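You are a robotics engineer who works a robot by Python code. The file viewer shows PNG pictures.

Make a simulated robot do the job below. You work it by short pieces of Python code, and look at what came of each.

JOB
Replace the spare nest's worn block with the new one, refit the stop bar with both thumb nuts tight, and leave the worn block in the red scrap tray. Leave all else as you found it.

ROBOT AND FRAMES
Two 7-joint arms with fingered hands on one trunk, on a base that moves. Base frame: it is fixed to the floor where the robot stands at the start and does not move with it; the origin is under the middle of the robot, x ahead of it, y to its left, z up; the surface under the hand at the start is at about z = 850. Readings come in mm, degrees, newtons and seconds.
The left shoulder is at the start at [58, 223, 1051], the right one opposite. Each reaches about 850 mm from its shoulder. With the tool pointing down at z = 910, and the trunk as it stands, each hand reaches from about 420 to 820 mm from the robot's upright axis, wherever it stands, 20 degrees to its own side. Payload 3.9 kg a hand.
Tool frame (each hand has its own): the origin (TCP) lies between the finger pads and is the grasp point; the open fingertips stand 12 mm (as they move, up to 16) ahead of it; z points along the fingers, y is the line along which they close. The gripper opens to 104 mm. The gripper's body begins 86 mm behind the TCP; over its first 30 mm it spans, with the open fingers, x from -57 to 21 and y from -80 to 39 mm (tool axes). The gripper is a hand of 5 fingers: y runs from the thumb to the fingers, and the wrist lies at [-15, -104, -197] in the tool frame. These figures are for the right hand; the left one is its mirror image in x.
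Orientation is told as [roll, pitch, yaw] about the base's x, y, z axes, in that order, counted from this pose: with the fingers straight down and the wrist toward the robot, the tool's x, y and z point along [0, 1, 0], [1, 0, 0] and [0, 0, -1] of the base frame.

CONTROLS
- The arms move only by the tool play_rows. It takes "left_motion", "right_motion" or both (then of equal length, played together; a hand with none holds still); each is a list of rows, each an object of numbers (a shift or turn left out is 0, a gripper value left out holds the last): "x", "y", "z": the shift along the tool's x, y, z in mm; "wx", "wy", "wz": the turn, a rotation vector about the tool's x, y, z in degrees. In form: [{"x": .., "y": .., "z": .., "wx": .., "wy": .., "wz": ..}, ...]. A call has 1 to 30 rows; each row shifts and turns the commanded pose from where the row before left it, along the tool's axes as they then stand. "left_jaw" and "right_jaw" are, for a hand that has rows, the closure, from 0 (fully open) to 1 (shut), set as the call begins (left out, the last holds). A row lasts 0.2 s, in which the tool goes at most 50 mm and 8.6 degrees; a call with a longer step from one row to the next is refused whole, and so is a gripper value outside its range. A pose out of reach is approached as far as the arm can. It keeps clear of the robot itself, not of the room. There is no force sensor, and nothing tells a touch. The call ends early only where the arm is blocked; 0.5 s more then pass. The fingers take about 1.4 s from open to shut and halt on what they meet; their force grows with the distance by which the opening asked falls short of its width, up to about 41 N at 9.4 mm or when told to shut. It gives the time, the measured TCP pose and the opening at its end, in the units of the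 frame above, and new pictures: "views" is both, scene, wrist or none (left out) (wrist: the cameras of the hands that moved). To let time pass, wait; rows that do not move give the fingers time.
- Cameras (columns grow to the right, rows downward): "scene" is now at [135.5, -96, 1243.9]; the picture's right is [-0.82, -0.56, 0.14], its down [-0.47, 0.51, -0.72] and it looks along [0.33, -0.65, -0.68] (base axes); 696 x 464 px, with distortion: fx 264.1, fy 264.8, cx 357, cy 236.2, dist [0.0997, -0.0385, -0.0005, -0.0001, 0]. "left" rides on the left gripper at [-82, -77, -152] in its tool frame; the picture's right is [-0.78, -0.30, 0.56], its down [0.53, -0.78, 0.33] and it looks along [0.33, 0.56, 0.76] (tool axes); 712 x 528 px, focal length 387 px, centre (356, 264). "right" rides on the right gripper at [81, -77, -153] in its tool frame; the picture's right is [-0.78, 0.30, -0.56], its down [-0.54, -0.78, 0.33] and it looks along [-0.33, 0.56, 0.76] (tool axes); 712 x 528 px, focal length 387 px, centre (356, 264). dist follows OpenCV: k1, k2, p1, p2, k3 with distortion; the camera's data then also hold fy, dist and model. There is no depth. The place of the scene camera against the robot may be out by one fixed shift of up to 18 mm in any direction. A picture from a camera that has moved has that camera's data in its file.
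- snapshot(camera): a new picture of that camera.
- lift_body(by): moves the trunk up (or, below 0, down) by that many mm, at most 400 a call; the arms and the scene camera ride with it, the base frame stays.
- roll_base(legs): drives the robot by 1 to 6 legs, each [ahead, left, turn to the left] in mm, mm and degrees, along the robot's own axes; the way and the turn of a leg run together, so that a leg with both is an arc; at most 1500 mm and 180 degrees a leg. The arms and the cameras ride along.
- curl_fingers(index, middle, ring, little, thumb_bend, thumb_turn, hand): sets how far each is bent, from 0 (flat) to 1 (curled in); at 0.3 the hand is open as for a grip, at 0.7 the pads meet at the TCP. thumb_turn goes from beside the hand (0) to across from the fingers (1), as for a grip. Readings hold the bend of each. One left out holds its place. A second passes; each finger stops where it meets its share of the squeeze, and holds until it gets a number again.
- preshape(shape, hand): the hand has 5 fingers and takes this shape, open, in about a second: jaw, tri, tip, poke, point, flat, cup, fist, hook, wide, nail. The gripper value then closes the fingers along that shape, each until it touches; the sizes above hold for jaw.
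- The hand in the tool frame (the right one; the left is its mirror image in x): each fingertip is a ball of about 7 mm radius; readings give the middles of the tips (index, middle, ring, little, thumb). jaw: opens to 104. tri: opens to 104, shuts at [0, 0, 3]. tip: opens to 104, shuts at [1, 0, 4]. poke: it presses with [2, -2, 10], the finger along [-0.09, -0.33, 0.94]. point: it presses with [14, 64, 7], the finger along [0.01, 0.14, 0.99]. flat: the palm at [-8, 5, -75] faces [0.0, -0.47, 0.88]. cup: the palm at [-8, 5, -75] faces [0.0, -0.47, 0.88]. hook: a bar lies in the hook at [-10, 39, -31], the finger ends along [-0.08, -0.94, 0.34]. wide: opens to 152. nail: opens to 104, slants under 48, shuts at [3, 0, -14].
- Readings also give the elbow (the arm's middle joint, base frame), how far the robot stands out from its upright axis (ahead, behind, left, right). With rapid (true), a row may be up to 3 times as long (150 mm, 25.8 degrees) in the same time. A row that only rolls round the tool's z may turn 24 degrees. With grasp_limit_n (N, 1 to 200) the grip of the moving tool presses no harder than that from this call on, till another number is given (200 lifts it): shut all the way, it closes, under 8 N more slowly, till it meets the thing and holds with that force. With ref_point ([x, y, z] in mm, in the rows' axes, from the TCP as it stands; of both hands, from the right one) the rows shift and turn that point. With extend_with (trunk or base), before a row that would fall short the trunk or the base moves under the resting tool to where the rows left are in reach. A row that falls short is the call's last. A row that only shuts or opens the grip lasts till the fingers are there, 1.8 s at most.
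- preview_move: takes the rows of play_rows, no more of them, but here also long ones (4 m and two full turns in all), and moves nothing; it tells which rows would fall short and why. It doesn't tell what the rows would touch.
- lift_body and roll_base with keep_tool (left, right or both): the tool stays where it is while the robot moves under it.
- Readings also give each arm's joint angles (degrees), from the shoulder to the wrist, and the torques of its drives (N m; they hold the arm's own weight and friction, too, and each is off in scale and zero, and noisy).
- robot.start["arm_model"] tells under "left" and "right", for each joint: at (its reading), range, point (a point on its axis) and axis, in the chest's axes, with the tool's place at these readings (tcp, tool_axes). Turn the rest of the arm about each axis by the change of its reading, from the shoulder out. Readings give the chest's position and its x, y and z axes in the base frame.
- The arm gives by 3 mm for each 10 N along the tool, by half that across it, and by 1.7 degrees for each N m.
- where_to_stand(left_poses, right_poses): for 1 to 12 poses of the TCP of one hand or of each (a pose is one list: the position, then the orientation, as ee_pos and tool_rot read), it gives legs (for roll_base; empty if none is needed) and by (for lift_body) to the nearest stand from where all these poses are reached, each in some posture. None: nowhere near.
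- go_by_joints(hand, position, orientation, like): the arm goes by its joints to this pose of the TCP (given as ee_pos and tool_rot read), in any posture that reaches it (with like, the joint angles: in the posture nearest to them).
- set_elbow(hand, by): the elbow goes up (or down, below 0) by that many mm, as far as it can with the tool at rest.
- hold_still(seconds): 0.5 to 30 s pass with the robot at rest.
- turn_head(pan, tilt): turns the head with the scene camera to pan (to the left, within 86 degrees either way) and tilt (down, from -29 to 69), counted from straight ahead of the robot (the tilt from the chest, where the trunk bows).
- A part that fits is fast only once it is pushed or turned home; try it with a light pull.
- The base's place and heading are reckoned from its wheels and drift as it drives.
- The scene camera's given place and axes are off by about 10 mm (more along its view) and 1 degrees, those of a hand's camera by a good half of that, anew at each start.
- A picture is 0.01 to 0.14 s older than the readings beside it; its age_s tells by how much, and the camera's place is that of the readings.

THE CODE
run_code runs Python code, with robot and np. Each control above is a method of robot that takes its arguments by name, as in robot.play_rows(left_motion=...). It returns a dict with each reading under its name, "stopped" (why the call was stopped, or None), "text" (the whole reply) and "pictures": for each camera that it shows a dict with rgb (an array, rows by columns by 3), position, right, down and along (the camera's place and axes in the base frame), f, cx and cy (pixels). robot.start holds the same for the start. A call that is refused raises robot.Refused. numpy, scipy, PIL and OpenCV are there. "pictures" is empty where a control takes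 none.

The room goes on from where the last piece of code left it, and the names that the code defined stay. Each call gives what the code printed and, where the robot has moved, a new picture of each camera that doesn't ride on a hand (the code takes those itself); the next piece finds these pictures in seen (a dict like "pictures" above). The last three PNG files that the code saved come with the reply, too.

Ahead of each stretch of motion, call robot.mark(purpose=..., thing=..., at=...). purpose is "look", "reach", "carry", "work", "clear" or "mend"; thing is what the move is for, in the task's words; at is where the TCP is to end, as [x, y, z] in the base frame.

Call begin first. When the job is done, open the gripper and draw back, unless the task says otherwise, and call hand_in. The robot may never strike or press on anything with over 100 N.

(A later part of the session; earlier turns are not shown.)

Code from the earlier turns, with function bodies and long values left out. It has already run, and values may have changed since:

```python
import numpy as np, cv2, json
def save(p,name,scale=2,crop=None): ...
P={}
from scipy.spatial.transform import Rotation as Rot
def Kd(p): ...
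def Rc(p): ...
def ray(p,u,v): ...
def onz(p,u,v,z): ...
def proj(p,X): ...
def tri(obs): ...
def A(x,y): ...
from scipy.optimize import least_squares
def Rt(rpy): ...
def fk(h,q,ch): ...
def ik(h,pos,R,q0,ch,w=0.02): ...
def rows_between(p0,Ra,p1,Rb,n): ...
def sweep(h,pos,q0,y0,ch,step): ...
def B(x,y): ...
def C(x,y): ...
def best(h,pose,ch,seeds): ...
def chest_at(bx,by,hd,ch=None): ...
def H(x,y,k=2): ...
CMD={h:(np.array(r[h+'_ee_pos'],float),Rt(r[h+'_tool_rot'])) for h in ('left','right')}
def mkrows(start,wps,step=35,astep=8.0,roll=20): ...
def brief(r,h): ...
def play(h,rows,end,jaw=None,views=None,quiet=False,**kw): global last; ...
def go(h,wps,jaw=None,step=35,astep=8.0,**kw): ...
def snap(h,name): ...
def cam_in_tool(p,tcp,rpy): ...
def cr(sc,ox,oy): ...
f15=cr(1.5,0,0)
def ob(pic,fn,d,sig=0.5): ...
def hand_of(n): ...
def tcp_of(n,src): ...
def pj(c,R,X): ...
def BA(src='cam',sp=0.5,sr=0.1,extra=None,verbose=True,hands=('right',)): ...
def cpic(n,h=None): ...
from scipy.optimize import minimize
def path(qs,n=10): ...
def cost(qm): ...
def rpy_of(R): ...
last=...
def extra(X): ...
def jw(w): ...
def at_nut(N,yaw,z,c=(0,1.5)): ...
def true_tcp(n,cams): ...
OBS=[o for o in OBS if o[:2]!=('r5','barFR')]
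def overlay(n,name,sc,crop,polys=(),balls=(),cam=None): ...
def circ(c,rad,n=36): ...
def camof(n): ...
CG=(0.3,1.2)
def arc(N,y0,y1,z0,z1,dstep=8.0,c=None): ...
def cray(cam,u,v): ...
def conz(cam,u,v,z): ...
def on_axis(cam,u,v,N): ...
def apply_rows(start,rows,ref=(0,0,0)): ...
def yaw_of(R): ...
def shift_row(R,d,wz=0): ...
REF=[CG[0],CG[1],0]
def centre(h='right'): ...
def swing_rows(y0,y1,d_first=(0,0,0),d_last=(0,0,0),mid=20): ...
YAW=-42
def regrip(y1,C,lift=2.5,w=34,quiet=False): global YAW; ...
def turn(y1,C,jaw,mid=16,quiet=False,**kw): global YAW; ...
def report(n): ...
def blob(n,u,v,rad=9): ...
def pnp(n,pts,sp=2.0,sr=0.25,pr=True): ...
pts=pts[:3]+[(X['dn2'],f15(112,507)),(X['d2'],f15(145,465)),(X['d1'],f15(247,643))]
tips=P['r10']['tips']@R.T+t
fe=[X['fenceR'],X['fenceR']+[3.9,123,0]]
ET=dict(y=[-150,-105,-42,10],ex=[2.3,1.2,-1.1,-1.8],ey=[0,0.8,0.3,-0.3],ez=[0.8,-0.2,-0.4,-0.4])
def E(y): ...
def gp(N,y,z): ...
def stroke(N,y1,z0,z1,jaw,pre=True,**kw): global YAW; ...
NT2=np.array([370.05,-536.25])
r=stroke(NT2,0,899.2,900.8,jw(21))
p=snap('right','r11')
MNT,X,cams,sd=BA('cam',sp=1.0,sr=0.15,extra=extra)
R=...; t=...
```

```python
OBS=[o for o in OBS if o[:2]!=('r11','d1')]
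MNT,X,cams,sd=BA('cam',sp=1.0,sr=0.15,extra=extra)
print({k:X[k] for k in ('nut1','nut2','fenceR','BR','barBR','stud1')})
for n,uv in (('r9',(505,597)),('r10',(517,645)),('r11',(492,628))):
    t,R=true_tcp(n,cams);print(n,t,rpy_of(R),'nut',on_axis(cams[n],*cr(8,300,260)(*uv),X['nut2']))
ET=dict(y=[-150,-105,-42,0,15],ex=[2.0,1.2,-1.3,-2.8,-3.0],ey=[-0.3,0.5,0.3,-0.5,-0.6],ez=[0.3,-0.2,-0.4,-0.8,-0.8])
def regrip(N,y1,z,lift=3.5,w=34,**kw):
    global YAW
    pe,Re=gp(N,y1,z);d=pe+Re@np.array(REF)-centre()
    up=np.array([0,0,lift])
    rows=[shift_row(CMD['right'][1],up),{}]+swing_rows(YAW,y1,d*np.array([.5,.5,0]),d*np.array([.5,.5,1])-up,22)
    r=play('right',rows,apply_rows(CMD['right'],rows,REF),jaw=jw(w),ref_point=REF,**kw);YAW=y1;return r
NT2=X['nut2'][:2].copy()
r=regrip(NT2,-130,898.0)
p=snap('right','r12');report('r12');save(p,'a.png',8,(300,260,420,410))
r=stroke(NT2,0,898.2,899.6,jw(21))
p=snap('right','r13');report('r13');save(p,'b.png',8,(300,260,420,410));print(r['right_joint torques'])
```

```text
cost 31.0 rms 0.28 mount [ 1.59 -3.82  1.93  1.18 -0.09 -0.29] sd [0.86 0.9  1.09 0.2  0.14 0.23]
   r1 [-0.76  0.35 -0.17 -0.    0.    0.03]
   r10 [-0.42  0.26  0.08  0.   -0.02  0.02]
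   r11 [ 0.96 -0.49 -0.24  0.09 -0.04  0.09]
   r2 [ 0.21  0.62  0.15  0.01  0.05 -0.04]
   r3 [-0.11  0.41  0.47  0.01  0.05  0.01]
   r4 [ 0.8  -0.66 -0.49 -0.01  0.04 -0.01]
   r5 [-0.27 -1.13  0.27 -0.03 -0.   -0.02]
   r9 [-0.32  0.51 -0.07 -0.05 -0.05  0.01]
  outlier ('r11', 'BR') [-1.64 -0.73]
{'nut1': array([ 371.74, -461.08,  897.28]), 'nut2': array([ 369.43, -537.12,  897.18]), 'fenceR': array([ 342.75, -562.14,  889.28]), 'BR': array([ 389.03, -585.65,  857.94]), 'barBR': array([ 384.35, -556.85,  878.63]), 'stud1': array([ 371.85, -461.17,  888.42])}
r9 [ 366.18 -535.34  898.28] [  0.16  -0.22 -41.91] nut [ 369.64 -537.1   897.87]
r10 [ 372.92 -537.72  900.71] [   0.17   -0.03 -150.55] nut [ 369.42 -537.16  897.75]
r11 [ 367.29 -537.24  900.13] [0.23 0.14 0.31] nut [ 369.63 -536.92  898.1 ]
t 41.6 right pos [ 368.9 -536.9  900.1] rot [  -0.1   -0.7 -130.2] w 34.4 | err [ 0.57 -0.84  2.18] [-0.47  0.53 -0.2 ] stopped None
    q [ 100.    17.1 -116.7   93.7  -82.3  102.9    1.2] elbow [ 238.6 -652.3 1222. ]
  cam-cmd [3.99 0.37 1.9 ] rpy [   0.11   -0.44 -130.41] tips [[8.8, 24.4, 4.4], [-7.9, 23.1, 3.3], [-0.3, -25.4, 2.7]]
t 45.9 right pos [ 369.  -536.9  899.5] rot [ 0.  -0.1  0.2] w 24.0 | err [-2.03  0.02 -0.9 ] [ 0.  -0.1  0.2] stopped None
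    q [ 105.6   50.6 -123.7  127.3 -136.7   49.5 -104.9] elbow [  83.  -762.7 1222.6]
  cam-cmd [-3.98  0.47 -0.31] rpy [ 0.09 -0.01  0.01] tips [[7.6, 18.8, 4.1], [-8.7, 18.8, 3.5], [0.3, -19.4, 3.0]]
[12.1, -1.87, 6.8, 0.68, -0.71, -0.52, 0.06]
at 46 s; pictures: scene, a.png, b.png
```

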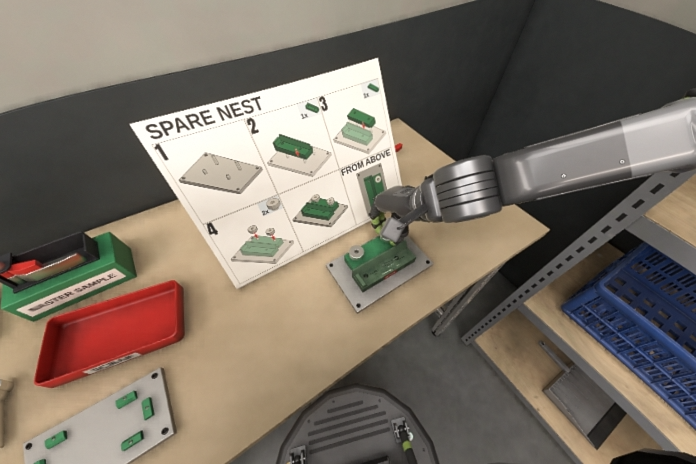

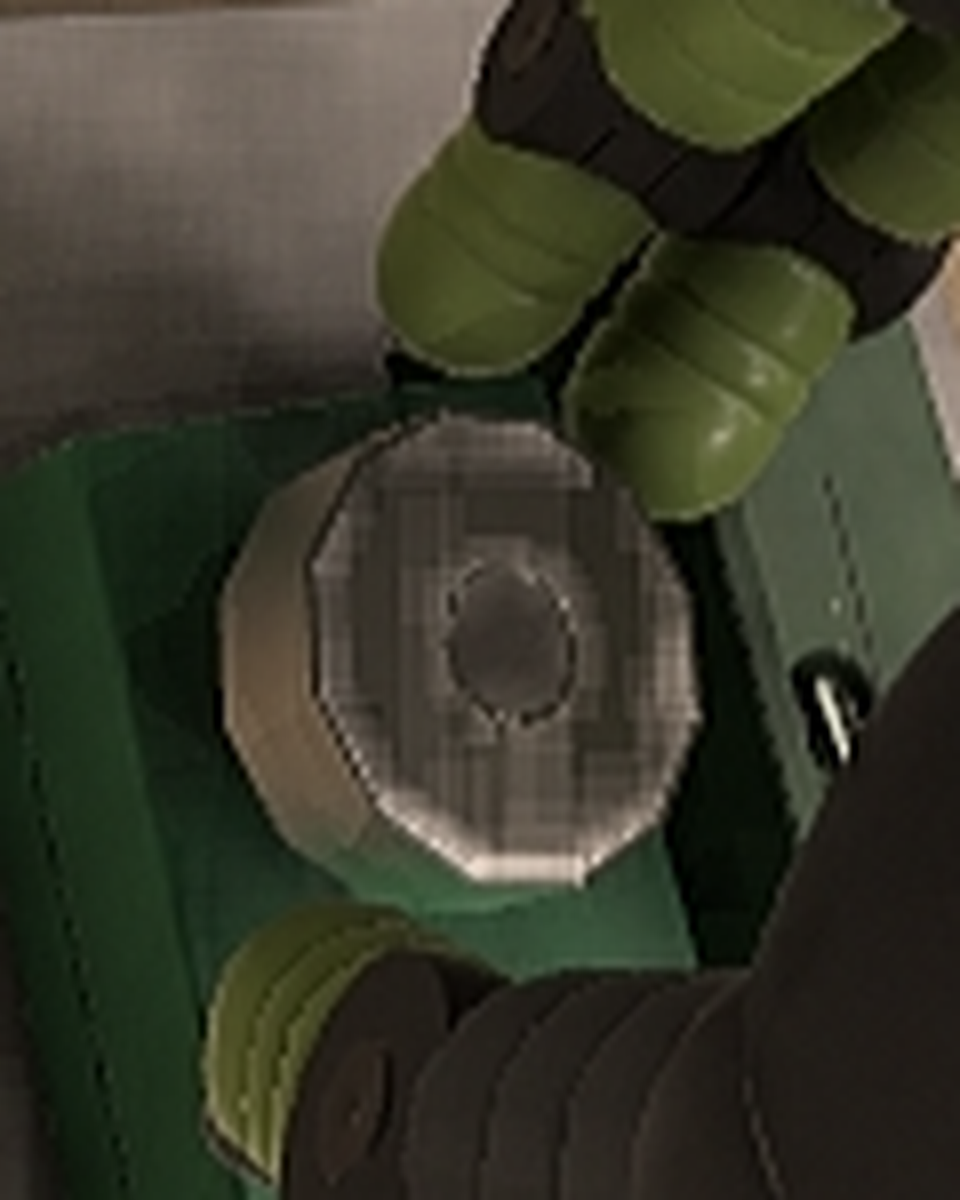

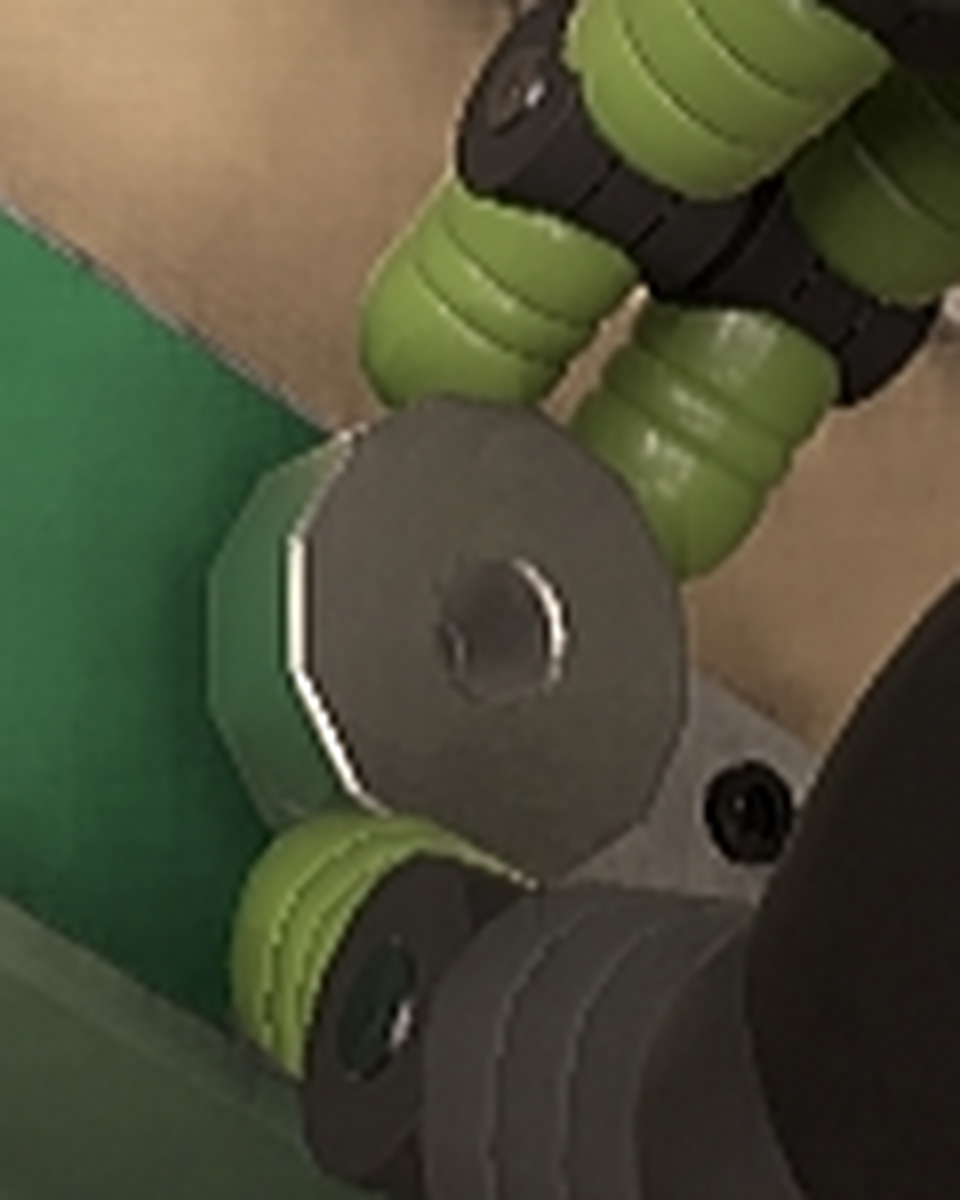

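```python
from scipy.ndimage import gaussian_filter,map_coordinates
def gray(n): return P[n]['rgb'].astype(np.float32).mean(2)
def tshift(n0,n1,box,srch=14):
    x0,y0,x1,y1=box;g0=gray(n0);g1=gray(n1)
    def ed(g):
        g=gaussian_filter(g,0.8);gy,gx=np.gradient(g);return np.sqrt(np.minimum(np.hypot(gx,gy),12)).astype(np.float32)
    T=ed(g0)[y0:y1,x0:x1];S=ed(g1)[y0-srch:y1+srch,x0-srch:x1+srch]
    c=cv2.matchTemplate(S,T,cv2.TM_CCOEFF_NORMED);j,i=np.unravel_index(c.argmax(),c.shape)
    def sub(a,b,c_): return 0.5*(a-c_)/(a-2*b+c_)
    dx=sub(*c[j,i-1:i+2]) if 0<i<c.shape[1]-1 else 0;dy=sub(*c[j-1:j+2,i]) if 0<j<c.shape[0]-1 else 0
    return np.array([i-srch+dx,j-srch+dy]),round(float(c.max()),2)
NB=(322,320,388,358)
print('rise r11->r13',tshift('r11','r13',NB),tshift('r11','r13',(385,350,402,372)),tshift('r11','r13',(180,215,265,295)))
def pull(n0,n1,dz=4):
    r=play('right',[shift_row(CMD['right'][1],[0,0,dz/2])]*2,(CMD['right'][0]+[0,0,dz],CMD['right'][1]),quiet=True)
    snap('right',n1);print('pull: hand rose',tcp_of(n1,'cam')[0]-tcp_of(n0,'cam')[0],'nut moved in picture',tshift(n0,n1,NB),'w',r['right_width']);return r
r=pull('r13','r14')
save(P['r14'],'a.png',8,(300,260,420,410))
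```

```text
rise r11->r13 (array([ 0.65, -0.02]), 0.83) (array([-0.11,  0.06]), 0.91) (array([-0.88,  0.  ]), 0.96)
pull: hand rose [ 0.74 -0.89  1.91] nut moved in picture (array([-2.17,  2.67]), 0.9) w 24.0
at 47 s; pictures: scene, a.png
```

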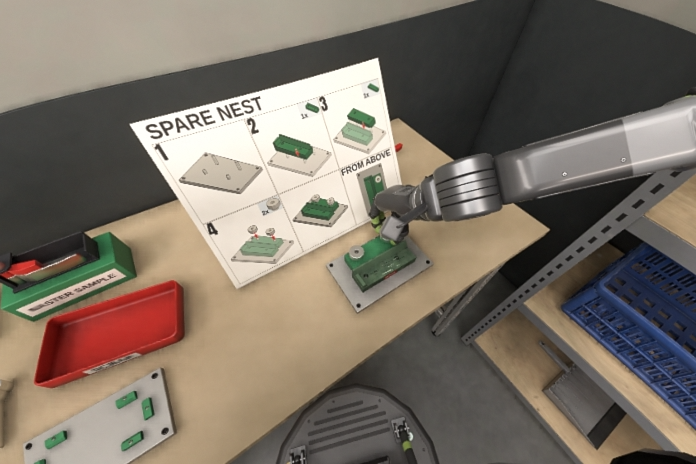

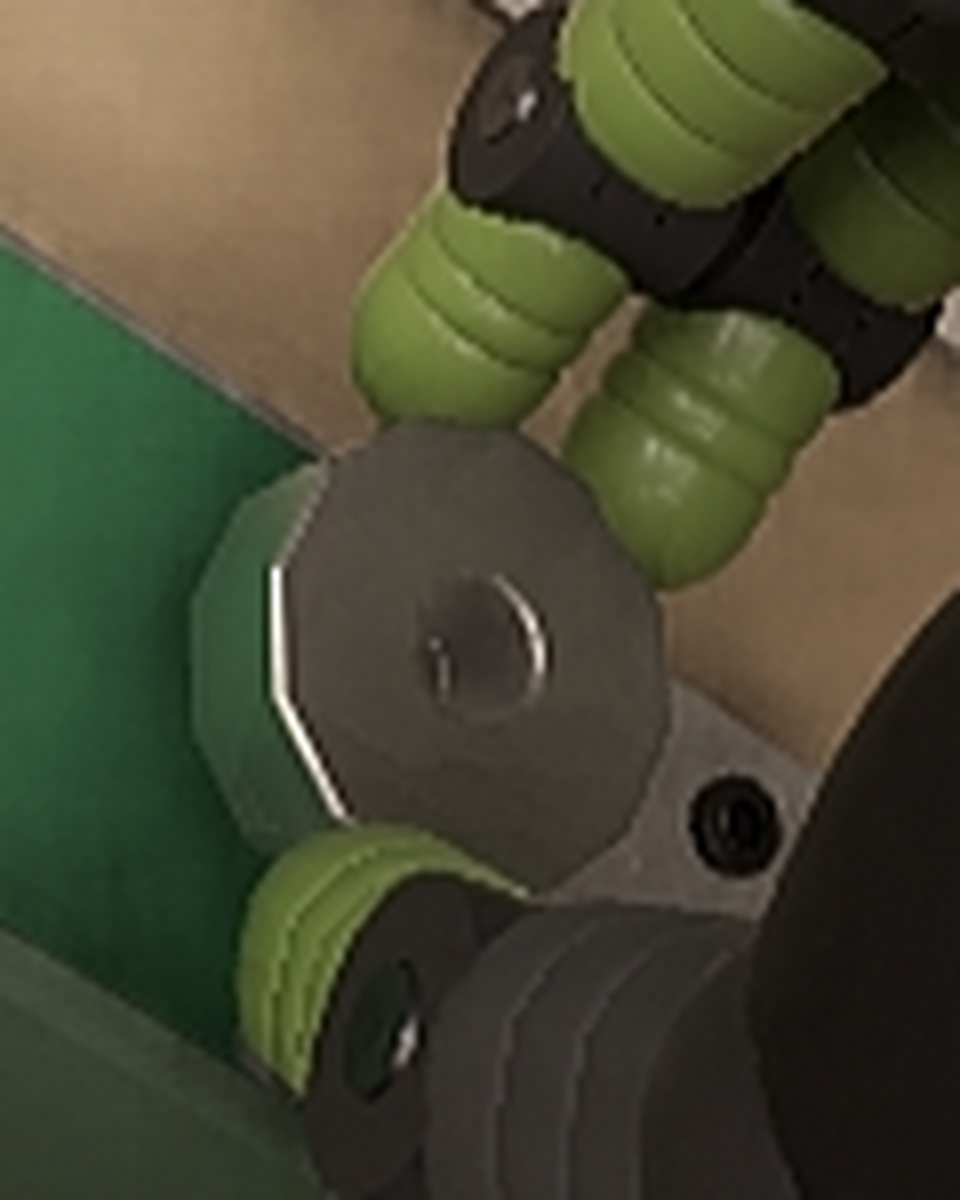

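```python
TOT=348;cnt=15
ET=dict(y=[-150,-130,-105,-42,0,15],ex=[2.5,2.5,1.5,-1.3,-2.8,-3.0],ey=[-0.3,0,0.5,0.3,-0.3,-0.4],ez=[1.0,1.0,0,-0.4,-0.6,-0.6])
def unscrew(N,ztop0,k,ya=-135,yb=15,test=True):
    global TOT,cnt
    for i in range(k):
        z=ztop0+1.25*TOT/360+0.5
        regrip(N,ya,z,lift=0.5 if test else 3.5,quiet=True)
        na=f'r{cnt}';snap('right',na);report(na)
        r=stroke(N,yb,z,z+1.25*(yb-ya)/360,jw(21),quiet=True);TOT+=yb-ya
        nb=f'r{cnt+1}';nc=f'r{cnt+2}';cnt+=3;snap('right',nb);report(nb)
        print('total',TOT,'w',r['right_width'],'yaw',r['right_tool_rot'],r['stopped'],'short' if 'out of reach' in r['text'] else '',np.array(r['right_joint angles']))
        save(P[nb],'a.png',6,(300,260,420,410))
        if r['stopped'] or 'out of reach' in r['text']: return None
        if test:
            pull(nb,nc);save(P[nc],'b.png',6,(300,260,420,410))
            sh=np.linalg.norm(tshift(nb,nc,NB)[0])
            if sh<1.3: return True
    return False
print(unscrew(NT2,897.3,3))
```

```text
cam-cmd [ 2.65 -0.54  2.07] rpy [   0.21   -0.44 -135.11] tips [[8.3, 23.6, 3.6], [-7.1, 21.8, 3.9], [0.0, -24.9, 3.4]]
  cam-cmd [-3.42 -0.84  0.46] rpy [-0.01  0.01 14.8 ] tips [[8.0, 19.7, 3.9], [-9.0, 16.9, 4.5], [0.0, -19.6, 2.6]]
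total 498 w 22.4 yaw [0.0, 0.0, 14.7] None  [ 106.2   53.  -124.5  123.6 -127.3   38.  -127.5]
pull: hand rose [-0.73 -0.61  2.96] nut moved in picture (array([-1.67,  0.14]), 0.88) w 21.9
  cam-cmd [ 2.94 -0.69  2.13] rpy [   0.32    0.07 -135.42] tips [[9.5, 23.8, 3.5], [-8.9, 22.1, 1.8], [0.0, -26.4, 3.2]]
  cam-cmd [-4.69 -0.2   0.89] rpy [-0.19  0.1  15.21] tips [[9.1, 17.6, 2.9], [-9.4, 16.8, 3.2], [0.2, -20.0, 3.0]]
total 648 w 23.3 yaw [-0.3, 0.0, 15.3] None  [ 107.5   52.7 -125.6  123.7 -126.7   37.3 -127.8]
pull: hand rose [ 0.06 -0.21  2.49] nut moved in picture (array([-3.32,  0.9 ]), 0.88) w 22.0
  cam-cmd [ 1.81 -1.2   2.25] rpy [  -0.01   -0.37 -135.62] tips [[9.1, 24.7, 3.3], [-9.6, 22.9, 1.7], [0.2, -25.6, 2.6]]
  cam-cmd [-1.14  0.08  1.72] rpy [ 0.03  0.21 14.91] tips [[9.0, 17.2, 3.3], [-8.8, 17.1, 2.3], [0.5, -20.9, 2.5]]
total 798 w 22.7 yaw [0.0, 0.2, 14.7] None  [ 107.7   52.2 -126.2  123.5 -126.8   37.2 -126.8]
pull: hand rose [-0.56 -0.14  1.4 ] nut moved in picture (array([-3.31,  0.76]), 0.87) w 21.0
False
at 74 s; pictures: scene, a.png, b.png
```

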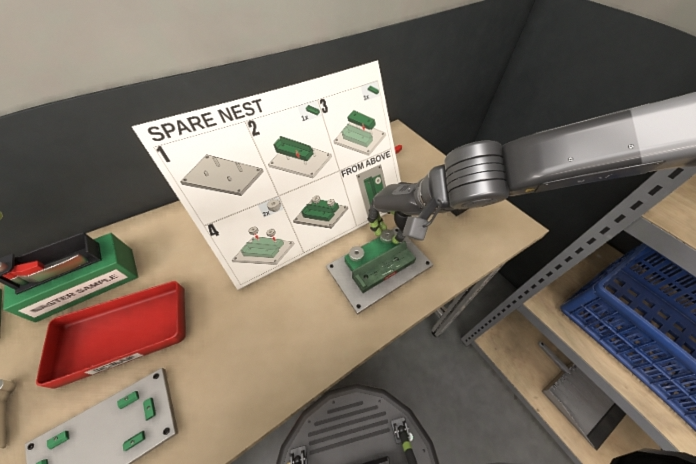

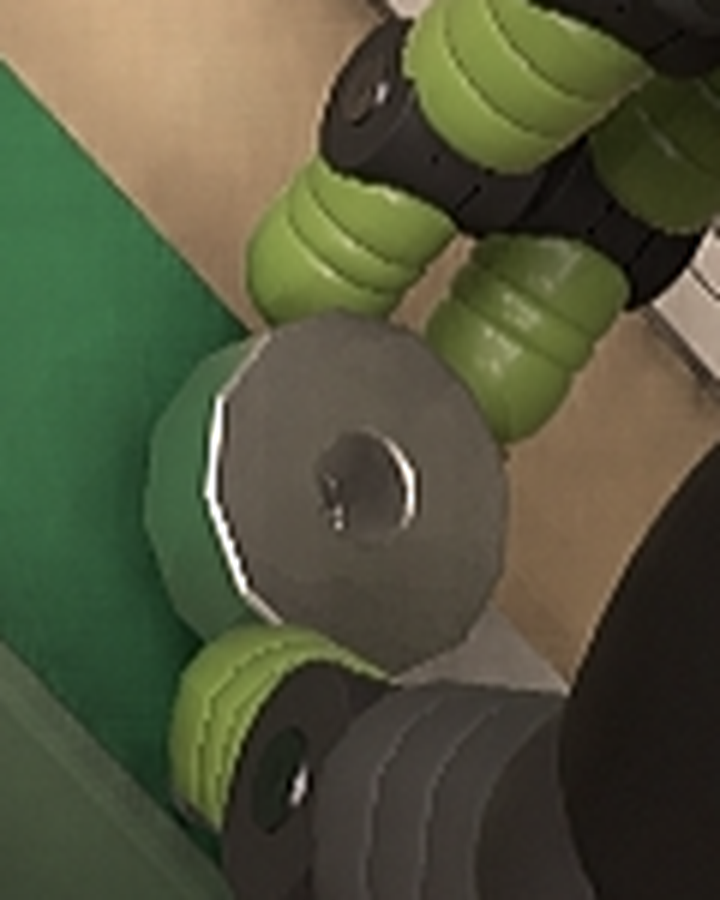

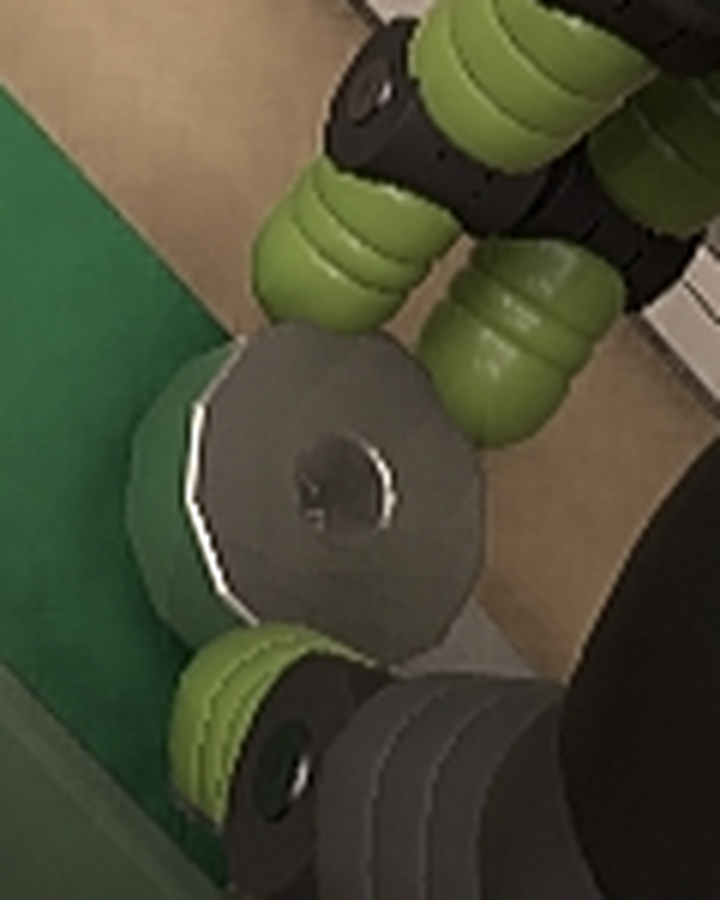

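```python
X['FL']=X['BL']+X['FR']-X['BR']
def auto_pnp(n,keys=('BL','BR','FR','FL','d1','d2','d3','d4'),pr=False,more=()):
    cam=camof(n);pts=list(more);g=gray(n);used=[]
    for k in keys:
        u,v=pj(*cam,X[k])[0];dep=((X[k]-cam[0])@cam[1])[2]
        rad=(4.3 if k[0]!='d' else 2.2)*386.7/dep;w=int(rad+8)
        if dep<0 or not(w<u<712-w and w<v<528-w): continue
        x0,y0=int(round(u)),int(round(v));sub=g[y0-w:y0+w+1,x0-w:x0+w+1]
        # darkest spot near the prediction
        sm=gaussian_filter(sub,rad/2);c=sm[w-7:w+8,w-7:w+8];j,i=np.unravel_index(c.argmin(),c.shape)
        uu,vv=x0-7+i,y0-7+j;rr_=int(rad*1.35+2)
        ring=[g[int(np.clip(round(vv+rr_*np.sin(a)),0,527)),int(np.clip(round(uu+rr_*np.cos(a)),0,711))] for a in np.linspace(0,6.28,16)]
        if np.percentile(ring,8)<c.min()+22: continue
        pts.append((X[k],blob(n,uu,vv,rr_)));used.append(k)
    t,R=pnp(n,pts,sp=1.0,sr=0.12,pr=pr)
    if pr: print(used)
    return t,R,used
def edge_img(n):
    a=P[n]['rgb'].astype(np.float32);G=[]
    for c in range(3): gy,gx=np.gradient(gaussian_filter(a[...,c],0.7));G.append((gx,gy))
    return G
def fit_nut(n,N0,cam,free='z',RN=15.0,HH=10.0,rng=(-3,3),mask=None):
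    G=edge_img(n);a=P[n]['rgb'].astype(float)
    fing=(a[...,1]>a[...,2]*1.45)&(a[...,0]>a[...,2]*1.2)&(a[...,1]>a[...,0]*1.05)
    fing=cv2.dilate(fing.astype(np.uint8),np.ones((5,5)))>0
    def score(c,ph):
        ang=np.radians(ph+30*np.arange(13));V=np.c_[np.cos(ang),np.sin(ang),0*ang]*RN
        f_=np.linspace(.15,.85,6)[None,:,None];pts=(V[:-1,None]*(1-f_)+V[1:,None]*f_).reshape(-1,3)
        tg=np.repeat(V[1:]-V[:-1],6,0);near=pts[:,:2]@(cam[0]-c)[:2]>0.3*RN*np.linalg.norm((cam[0]-c)[:2])
        W=np.r_[pts+c,pts[near]+c-[0,0,HH]];T=np.r_[tg,tg[near]]
        H_=np.r_[pts/RN*4.1+c];W=np.r_[W,H_[::2]];T=np.r_[T,tg[::2]]
        q=pj(*cam,W);d=pj(*cam,W+T*.01)-q;d/=np.linalg.norm(d,axis=1)[:,None];nx,ny=-d[:,1],d[:,0]
        s=0
        for gx,gy in G: s=s+(map_coordinates(gx,[q[:,1],q[:,0]],order=1)*nx+map_coordinates(gy,[q[:,1],q[:,0]],order=1)*ny)**2
        s=np.minimum(np.sqrt(s),25)**.7
        ok=~fing[np.clip(q[:,1].round().astype(int),0,527),np.clip(q[:,0].round().astype(int),0,711)]
        return (s*ok).sum()
    N0=np.array(N0,float);best_=None
    if free=='z': cand=[(0,0,dz) for dz in np.arange(rng[0],rng[1]+.01,.4)]
    else: cand=[(dx,dy,0) for dx in np.arange(rng[0],rng[1]+.01,.6) for dy in np.arange(rng[0],rng[1]+.01,.6)]
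    sc=[(score(N0+d,ph),d,ph) for d in cand for ph in range(0,30,6)];_,d,ph=max(sc,key=lambda a:a[0])
    if free=='z':
        so=minimize(lambda x:-score(N0+[x[0],x[1],x[2]],x[3]*5)+15*(x[0]**2+x[1]**2),[0,0,d[2],ph/5],method='Nelder-Mead',options=dict(initial_simplex=np.array([0,0,d[2],ph/5])+np.r_[np.zeros((1,4)),np.eye(4)*.3]))
        return N0+so.x[:3],so.x[3]*5%30,-so.fun
    so=minimize(lambda x:-score(N0+[x[0],x[1],0],x[2]*5),[d[0],d[1],ph/5],method='Nelder-Mead',options=dict(initial_simplex=np.array([d[0],d[1],ph/5])+np.r_[np.zeros((1,3)),np.eye(3)*.3]))
    return N0+[so.x[0],so.x[1],0],so.x[2]*5%30,-so.fun
for n in ['r6','r9','r10','r11','r12','r13','r15','r16','r18','r19','r21','r22','r23']:
    t,R,used=auto_pnp(n);c,ph,sc=fit_nut(n,[*X['nut2'][:2],899],cams[n])
    print(n,used,'tcp',t,'nut',c,round(ph),round(sc),'in tool',R.T@(c-t))
overlay('r22','a.png',1.5,(0,0,712,528),[circ(X[k],4.2) for k in ('BL','BR','FR','FL','nut1','holeL','holeR')],cam=cams['r22'])
```

```text
r6 ['BR', 'FR', 'd3'] tcp [ 370.79 -534.73  898.28] nut [ 369.26 -537.14  896.39] 24 513 in tool [-0.61  2.79  1.89]
r9 ['BL', 'FR', 'd3'] tcp [ 366.26 -535.27  898.31] nut [ 369.27 -537.09  896.95] 7 425 in tool [0.66 3.44 1.37]
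r10 ['BR', 'FR', 'd1'] tcp [ 372.8  -537.77  900.5 ] nut [ 369.51 -537.25  898.85] 30 518 in tool [-2.07  2.61  1.64]
r11 ['BL', 'd3', 'd4'] tcp [ 367.17 -537.17  900.28] nut [ 369.53 -537.29  897.74] 29 547 in tool [-0.13  2.37  2.53]
r12 ['BR'] tcp [ 371.97 -535.97  900.08] nut [ 369.43 -537.39  896.92] 26 493 in tool [-1.01  2.71  3.18]
r13 ['BL', 'd3', 'd4'] tcp [ 367.48 -537.35  899.58] nut [ 369.4  -536.84  898.57] 11 569 in tool [0.51 1.92 1.02]
r15 ['BR', 'FL', 'd1'] tcp [ 371.   -536.02  900.52] nut [ 369.54 -536.92  899.63] 6 449 in tool [-0.4   1.66  0.91]
r16 ['BL', 'd3'] tcp [ 368.13 -538.43  900.31] nut [ 369.47 -537.11  898.85] 13 579 in tool [0.93 1.64 1.45]
r18 ['BR', 'FL', 'd1', 'd2'] tcp [ 370.4  -536.81  900.67] nut [ 369.45 -537.1   900.06] 14 446 in tool [-0.46  0.89  0.61]
r19 ['BL', 'd3'] tcp [ 367.88 -538.02  901.24] nut [ 369.47 -536.84  899.78] 28 596 in tool [0.73 1.84 1.46]
r21 ['BR', 'FL', 'd1'] tcp [ 369.99 -536.28  901.2 ] nut [ 369.49 -537.77  896.46] 12 464 in tool [0.71 1.36 4.75]
r22 ['BL', 'd3'] tcp [ 368.87 -537.51  901.86] nut [ 369.33 -536.89  900.38] 13 673 in tool [0.48 0.6  1.49]
r23 ['BL', 'd3'] tcp [ 368.72 -537.86  904.58] nut [ 369.64 -537.13  899.82] 1 517 in tool [0.46 1.1  4.75]
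at 74 s; pictures: a.png
```

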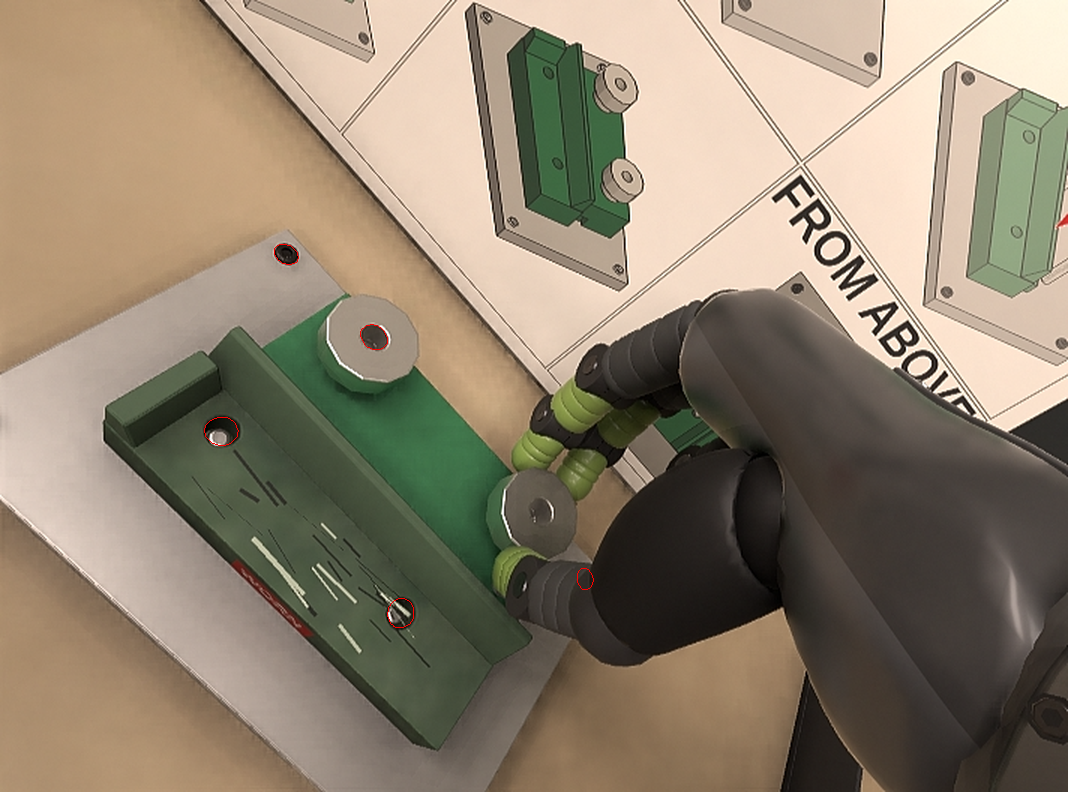

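```python
PITCH=1.45
ET=dict(y=[-165,-135,-105,-42,0,15],ex=[2.8,2.3,1.5,-1.3,-2.7,-2.8],ey=[-0.8,-0.4,0.4,0.3,-0.4,-0.5],ez=[1.8,1.8,1.0,0.3,0.3,0.5])
def unscrew(N,ztop0,k,ya=-165,yb=15,test=True,dz=0.3):
    global TOT,cnt
    for i in range(k):
        z=ztop0+PITCH*TOT/360+dz
        regrip(N,ya,z,lift=0.5 if test else 3.0,quiet=True)
        na=f'r{cnt}';snap('right',na);report(na)
        r=stroke(N,yb,z,z+PITCH*(yb-ya)/360,jw(21),quiet=True);TOT+=yb-ya
        nb=f'r{cnt+1}';nc=f'r{cnt+2}';cnt+=3;snap('right',nb);report(nb)
        t,R,used=auto_pnp(nb);c,ph,sc=fit_nut(nb,[N[0],N[1],z+.5],cams[nb],rng=(-2.4,2.4))
        print('total',TOT,'w',r['right_width'],'nut',c,round(ph),round(sc),'in tool',R.T@(c-t),r['stopped'],'short' if 'out of reach' in r['text'] else '')
        save(P[nb],'a.png',6,(300,260,420,410))
        if r['stopped'] or 'out of reach' in r['text']: return None
        if test:
            pull(nb,nc);save(P[nc],'b.png',6,(300,260,420,410))
            sh=np.linalg.norm(tshift(nb,nc,NB)[0])
            if sh<1.3: return True
    return False
print(unscrew(NT2,897.2,2))
```

```text
cam-cmd [ 2.61 -2.2   2.27] rpy [   0.23   -0.54 -165.51] tips [[8.5, 24.1, 3.7], [-8.5, 21.4, 3.2], [-0.7, -25.5, 2.6]]
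  cam-cmd [-2.67 -0.61 -1.57] rpy [ 0.02  0.08 14.74] tips [[8.5, 18.0, 4.1], [-7.7, 16.6, 2.8], [0.3, -20.1, 2.5]]
total 978 w 23.0 nut [ 369.48 -537.1   900.39] 13 556 in tool [ 1.    1.23 -0.02] None 
pull: hand rose [0.18 0.28 4.73] nut moved in picture (array([-4.23,  1.54]), 0.89) w 23.1
  cam-cmd [ 0.94 -2.41  2.98] rpy [   0.28   -0.39 -165.52] tips [[8.7, 23.2, 3.8], [-7.9, 23.2, 2.2], [-0.4, -26.1, 2.8]]
  cam-cmd [-4.02  0.16  0.76] rpy [ 0.    0.05 14.8 ] tips [[9.1, 17.7, 4.0], [-8.7, 18.5, 2.5], [1.0, -19.2, 2.7]]
total 1158 w 22.5 nut [ 369.53 -536.97  901.22] 0 643 in tool [-0.47  2.12  0.21] None 
pull: hand rose [ 0.39 -0.02  0.72] nut moved in picture (array([-1.9 ,  0.22]), 0.94) w 22.4
False
at 94 s; pictures: scene, a.png, b.png
```

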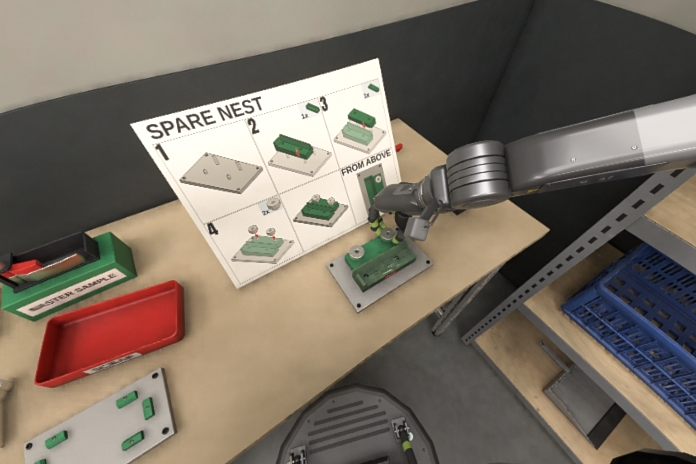

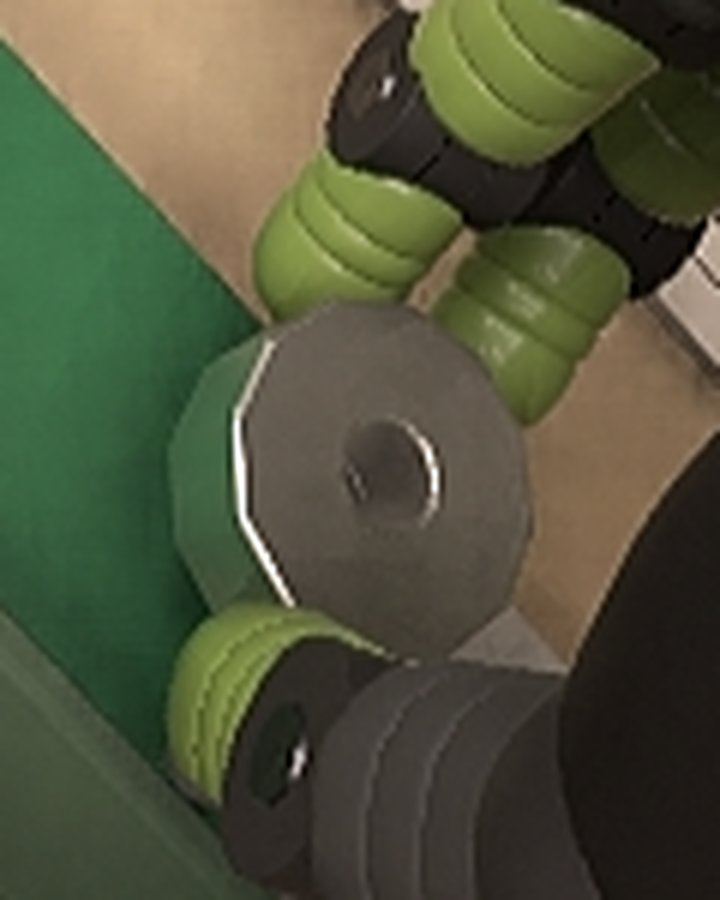

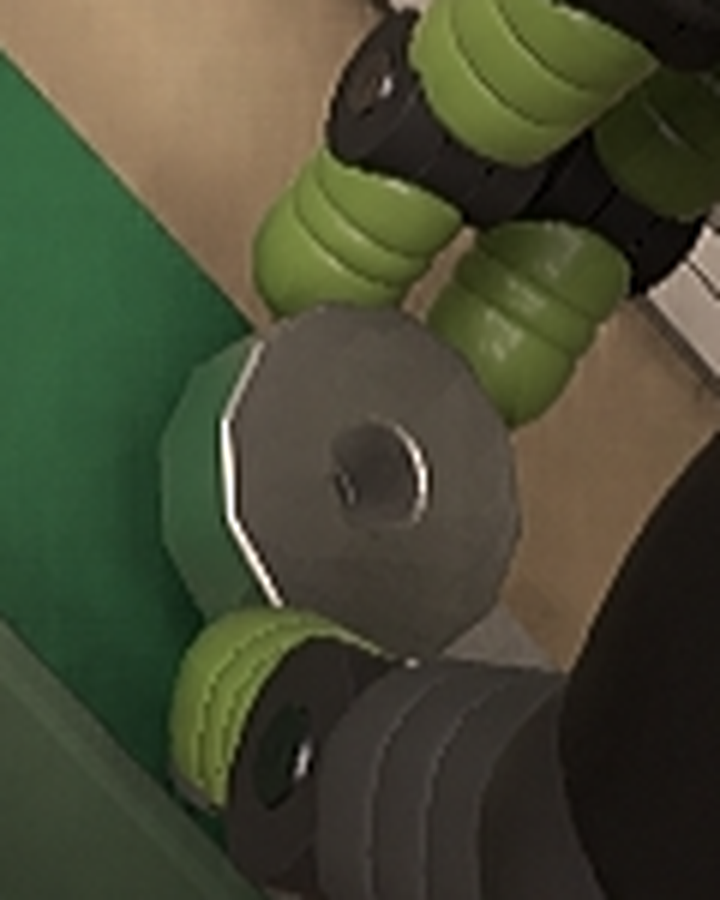

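```python
PITCH=1.25
print(unscrew(NT2,897.2,3,dz=0.6))
```

```text
cam-cmd [ 0.97 -1.08  2.29] rpy [   0.09   -0.34 -165.83] tips [[9.3, 22.8, 3.8], [-8.4, 22.7, 3.2], [0.5, -25.6, 2.9]]
  cam-cmd [-4.22 -0.33 -0.69] rpy [ 0.24 -0.15 14.83] tips [[7.9, 17.4, 3.9], [-9.7, 18.0, 3.2], [0.8, -20.1, 3.4]]
total 1338 w 22.7 nut [ 369.57 -536.92  901.53] 25 664 in tool [-0.27  2.21  0.43] None 
pull: hand rose [-0.05  0.17  1.66] nut moved in picture (array([-1.  , -0.09]), 0.95) w 22.6
True
at 105 s; pictures: scene, a.png, b.png
```

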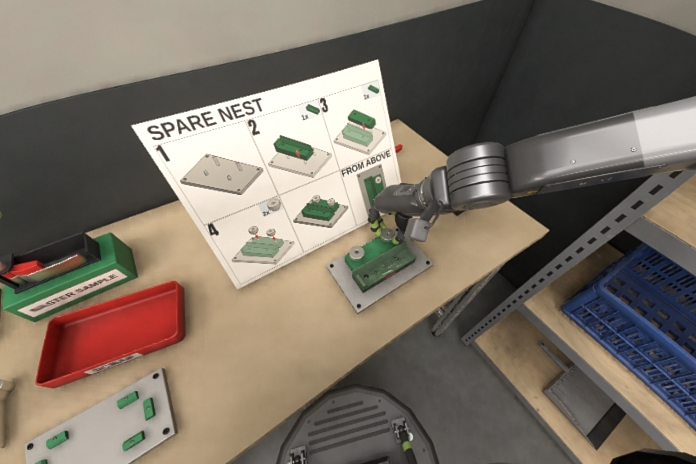

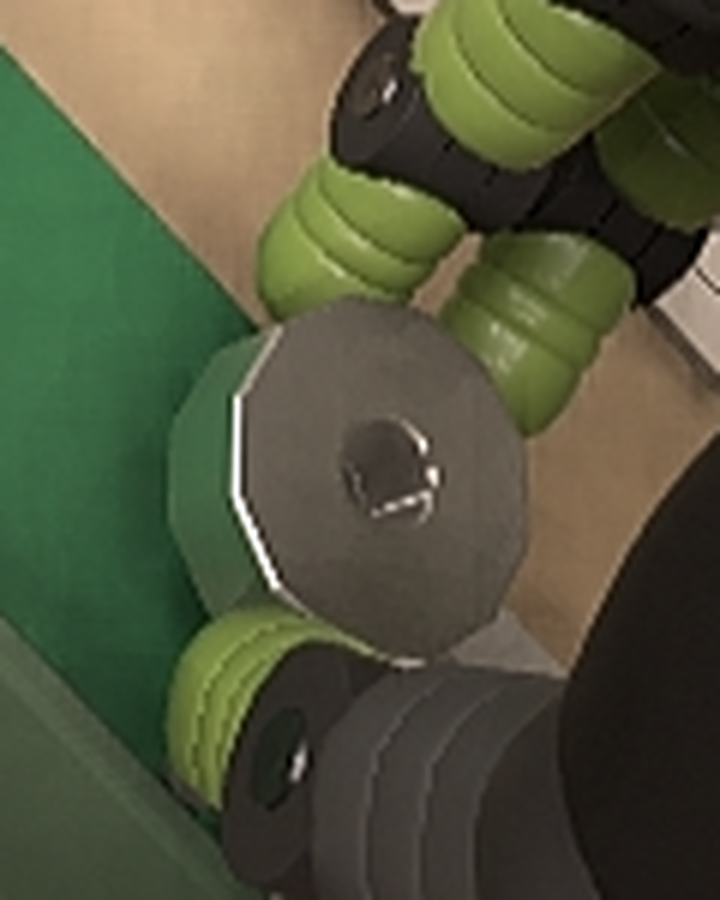

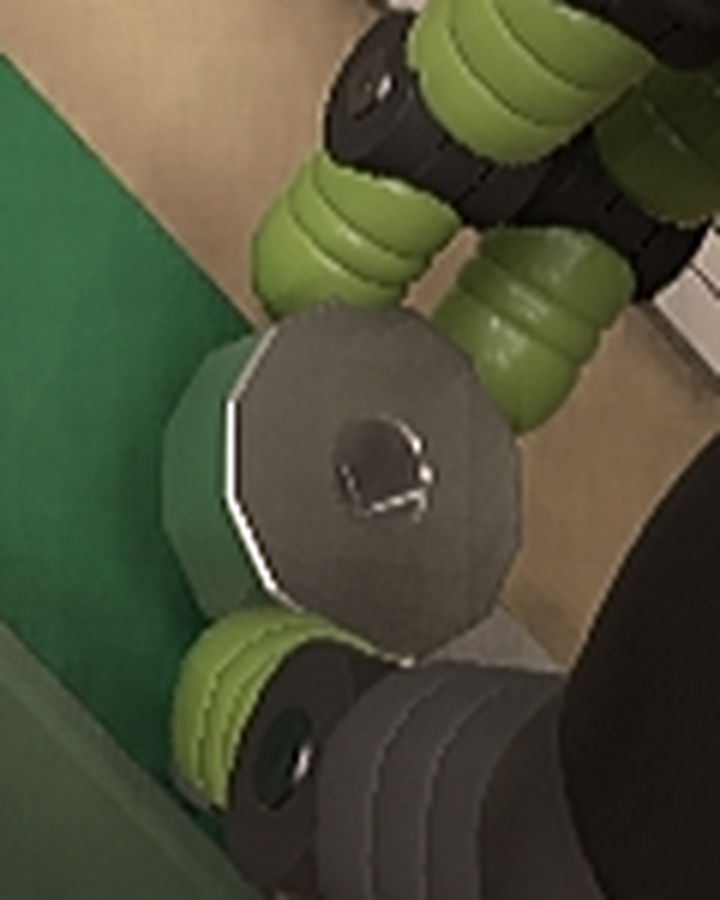

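```python
def rise(n0,n1,N,z):
    t0,R0_,_=auto_pnp(n0)
    # track static patches to get the camera's shift
    c0=cams[n0];pts=[]
    for k in ('BL','FL','FR','BR','holeL','holeR','nut1','nut2','d3','pBL'):
        if np.linalg.norm(X[k][:2]-np.array(N[:2]))<20: continue
        u,v=pj(*c0,X[k])[0];u0,v0=int(round(u)),int(round(v))
        if not(32<u0<680 and 32<v0<496) or (u0>330 and v0>225): continue
        sh,q=tshift(n0,n1,(u0-16,v0-16,u0+16,v0+16))
        if q>0.7: pts.append((X[k],np.array([u,v])+sh))
    def f(x):
        Rr=Rot.from_rotvec(np.radians(x[3:])).as_matrix()
        return np.r_[((pj(t0+x[:3]+Rr@(c0[0]-t0),Rr@c0[1],np.array([a[0] for a in pts]))-np.array([a[1] for a in pts]))/.2).ravel(),x[:2]/1,x[2]/4,x[3:]/.2]
    x=least_squares(f,np.zeros(6)).x;Rr=Rot.from_rotvec(np.radians(x[3:])).as_matrix();c1=(t0+x[:3]+Rr@(c0[0]-t0),Rr@c0[1])
    uv=pj(*c0,[N[0],N[1],z])[0]+tshift(n0,n1,NB)[0]
    return x[2],on_axis(c1,*uv,N)[2]-z,len(pts)
for a,b in (('r13','r14'),('r16','r17'),('r19','r20'),('r22','r23'),('r25','r26'),('r28','r29'),('r31','r32')): print(a,rise(a,b,NT2,900))
```

```text
r13 (np.float64(2.5548580177473204), np.float64(0.21554818240088025), 6)
r16 (np.float64(2.016863005586455), np.float64(0.10571209956333405), 6)
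r19 (np.float64(2.7390665130524323), np.float64(0.30667843207777423), 6)
r22 (np.float64(2.8376568491395218), np.float64(0.12146166017475934), 6)
r25 (np.float64(3.0818107829927075), np.float64(0.1068015373664366), 5)
r28 (np.float64(1.3193319445802338), np.float64(-0.2223619326464359), 6)
r31 (np.float64(0.905931092312633), np.float64(-0.1581113845602431), 6)
at 105 s; pictures: none, as the robot has not moved
```

```python
def unscrew(N,ztop0,k,ya=-165,yb=15,test=True,dz=0.6,lift=None):
    global TOT,cnt
    for i in range(k):
        z=ztop0+PITCH*TOT/360+dz
        regrip(N,ya,z,lift=lift if lift is not None else (0.0 if test else 3.0),quiet=True)
        r=stroke(N,yb,z,z+PITCH*(yb-ya)/360,jw(21),quiet=True);TOT+=yb-ya
        nb=f'r{cnt+1}';nc=f'r{cnt+2}';cnt+=3;snap('right',nb)
        t,R,used=auto_pnp(nb);c,ph,sc=fit_nut(nb,[N[0],N[1],z],cams[nb],rng=(-2.4,2.4))
        print(nb,'total',TOT,'w',r['right_width'],'nut',c,round(ph),round(sc),'in tool',R.T@(c-t),r['stopped'],'short' if 'out of reach' in r['text'] else '')
        save(P[nb],'a.png',6,(300,260,420,410))
        if r['stopped'] or 'out of reach' in r['text']: return None
        if test:
            play('right',[shift_row(CMD['right'][1],[0,0,1.75])]*2,(CMD['right'][0]+[0,0,3.5],CMD['right'][1]),quiet=True);snap('right',nc)
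            save(P[nc],'b.png',6,(300,260,420,410))
            hr,nr,k_=rise(nb,nc,N,c[2]);print('   pull: hand',round(hr,2),'nut',round(nr,2),k_)
            if nr>0.9: return True
    return False
print(unscrew(NT2,897.2,4))
```

```text
r34 total 1518 w 21.9 nut [ 369.36 -537.15  902.49] 19 687 in tool [-0.22  2.02 -0.31] None 
   pull: hand 1.03 nut 0.14 6
r37 total 1698 w 22.3 nut [ 369.65 -537.23  902.7 ] 0 659 in tool [ 0.49  2.13 -0.73] None 
   pull: hand 3.1 nut 0.19 6
r40 total 1878 w 22.8 nut [ 369.68 -537.    903.77] 26 623 in tool [ 0.51  1.87 -1.29] None 
   pull: hand 1.16 nut -0.15 6
r43 total 2058 w 21.5 nut [ 369.36 -537.13  903.6 ] 6 661 in tool [ 1.    2.68 -1.22] None 
   pull: hand 2.46 nut 3.44 6
True
at 146 s; pictures: scene, a.png, b.png
```

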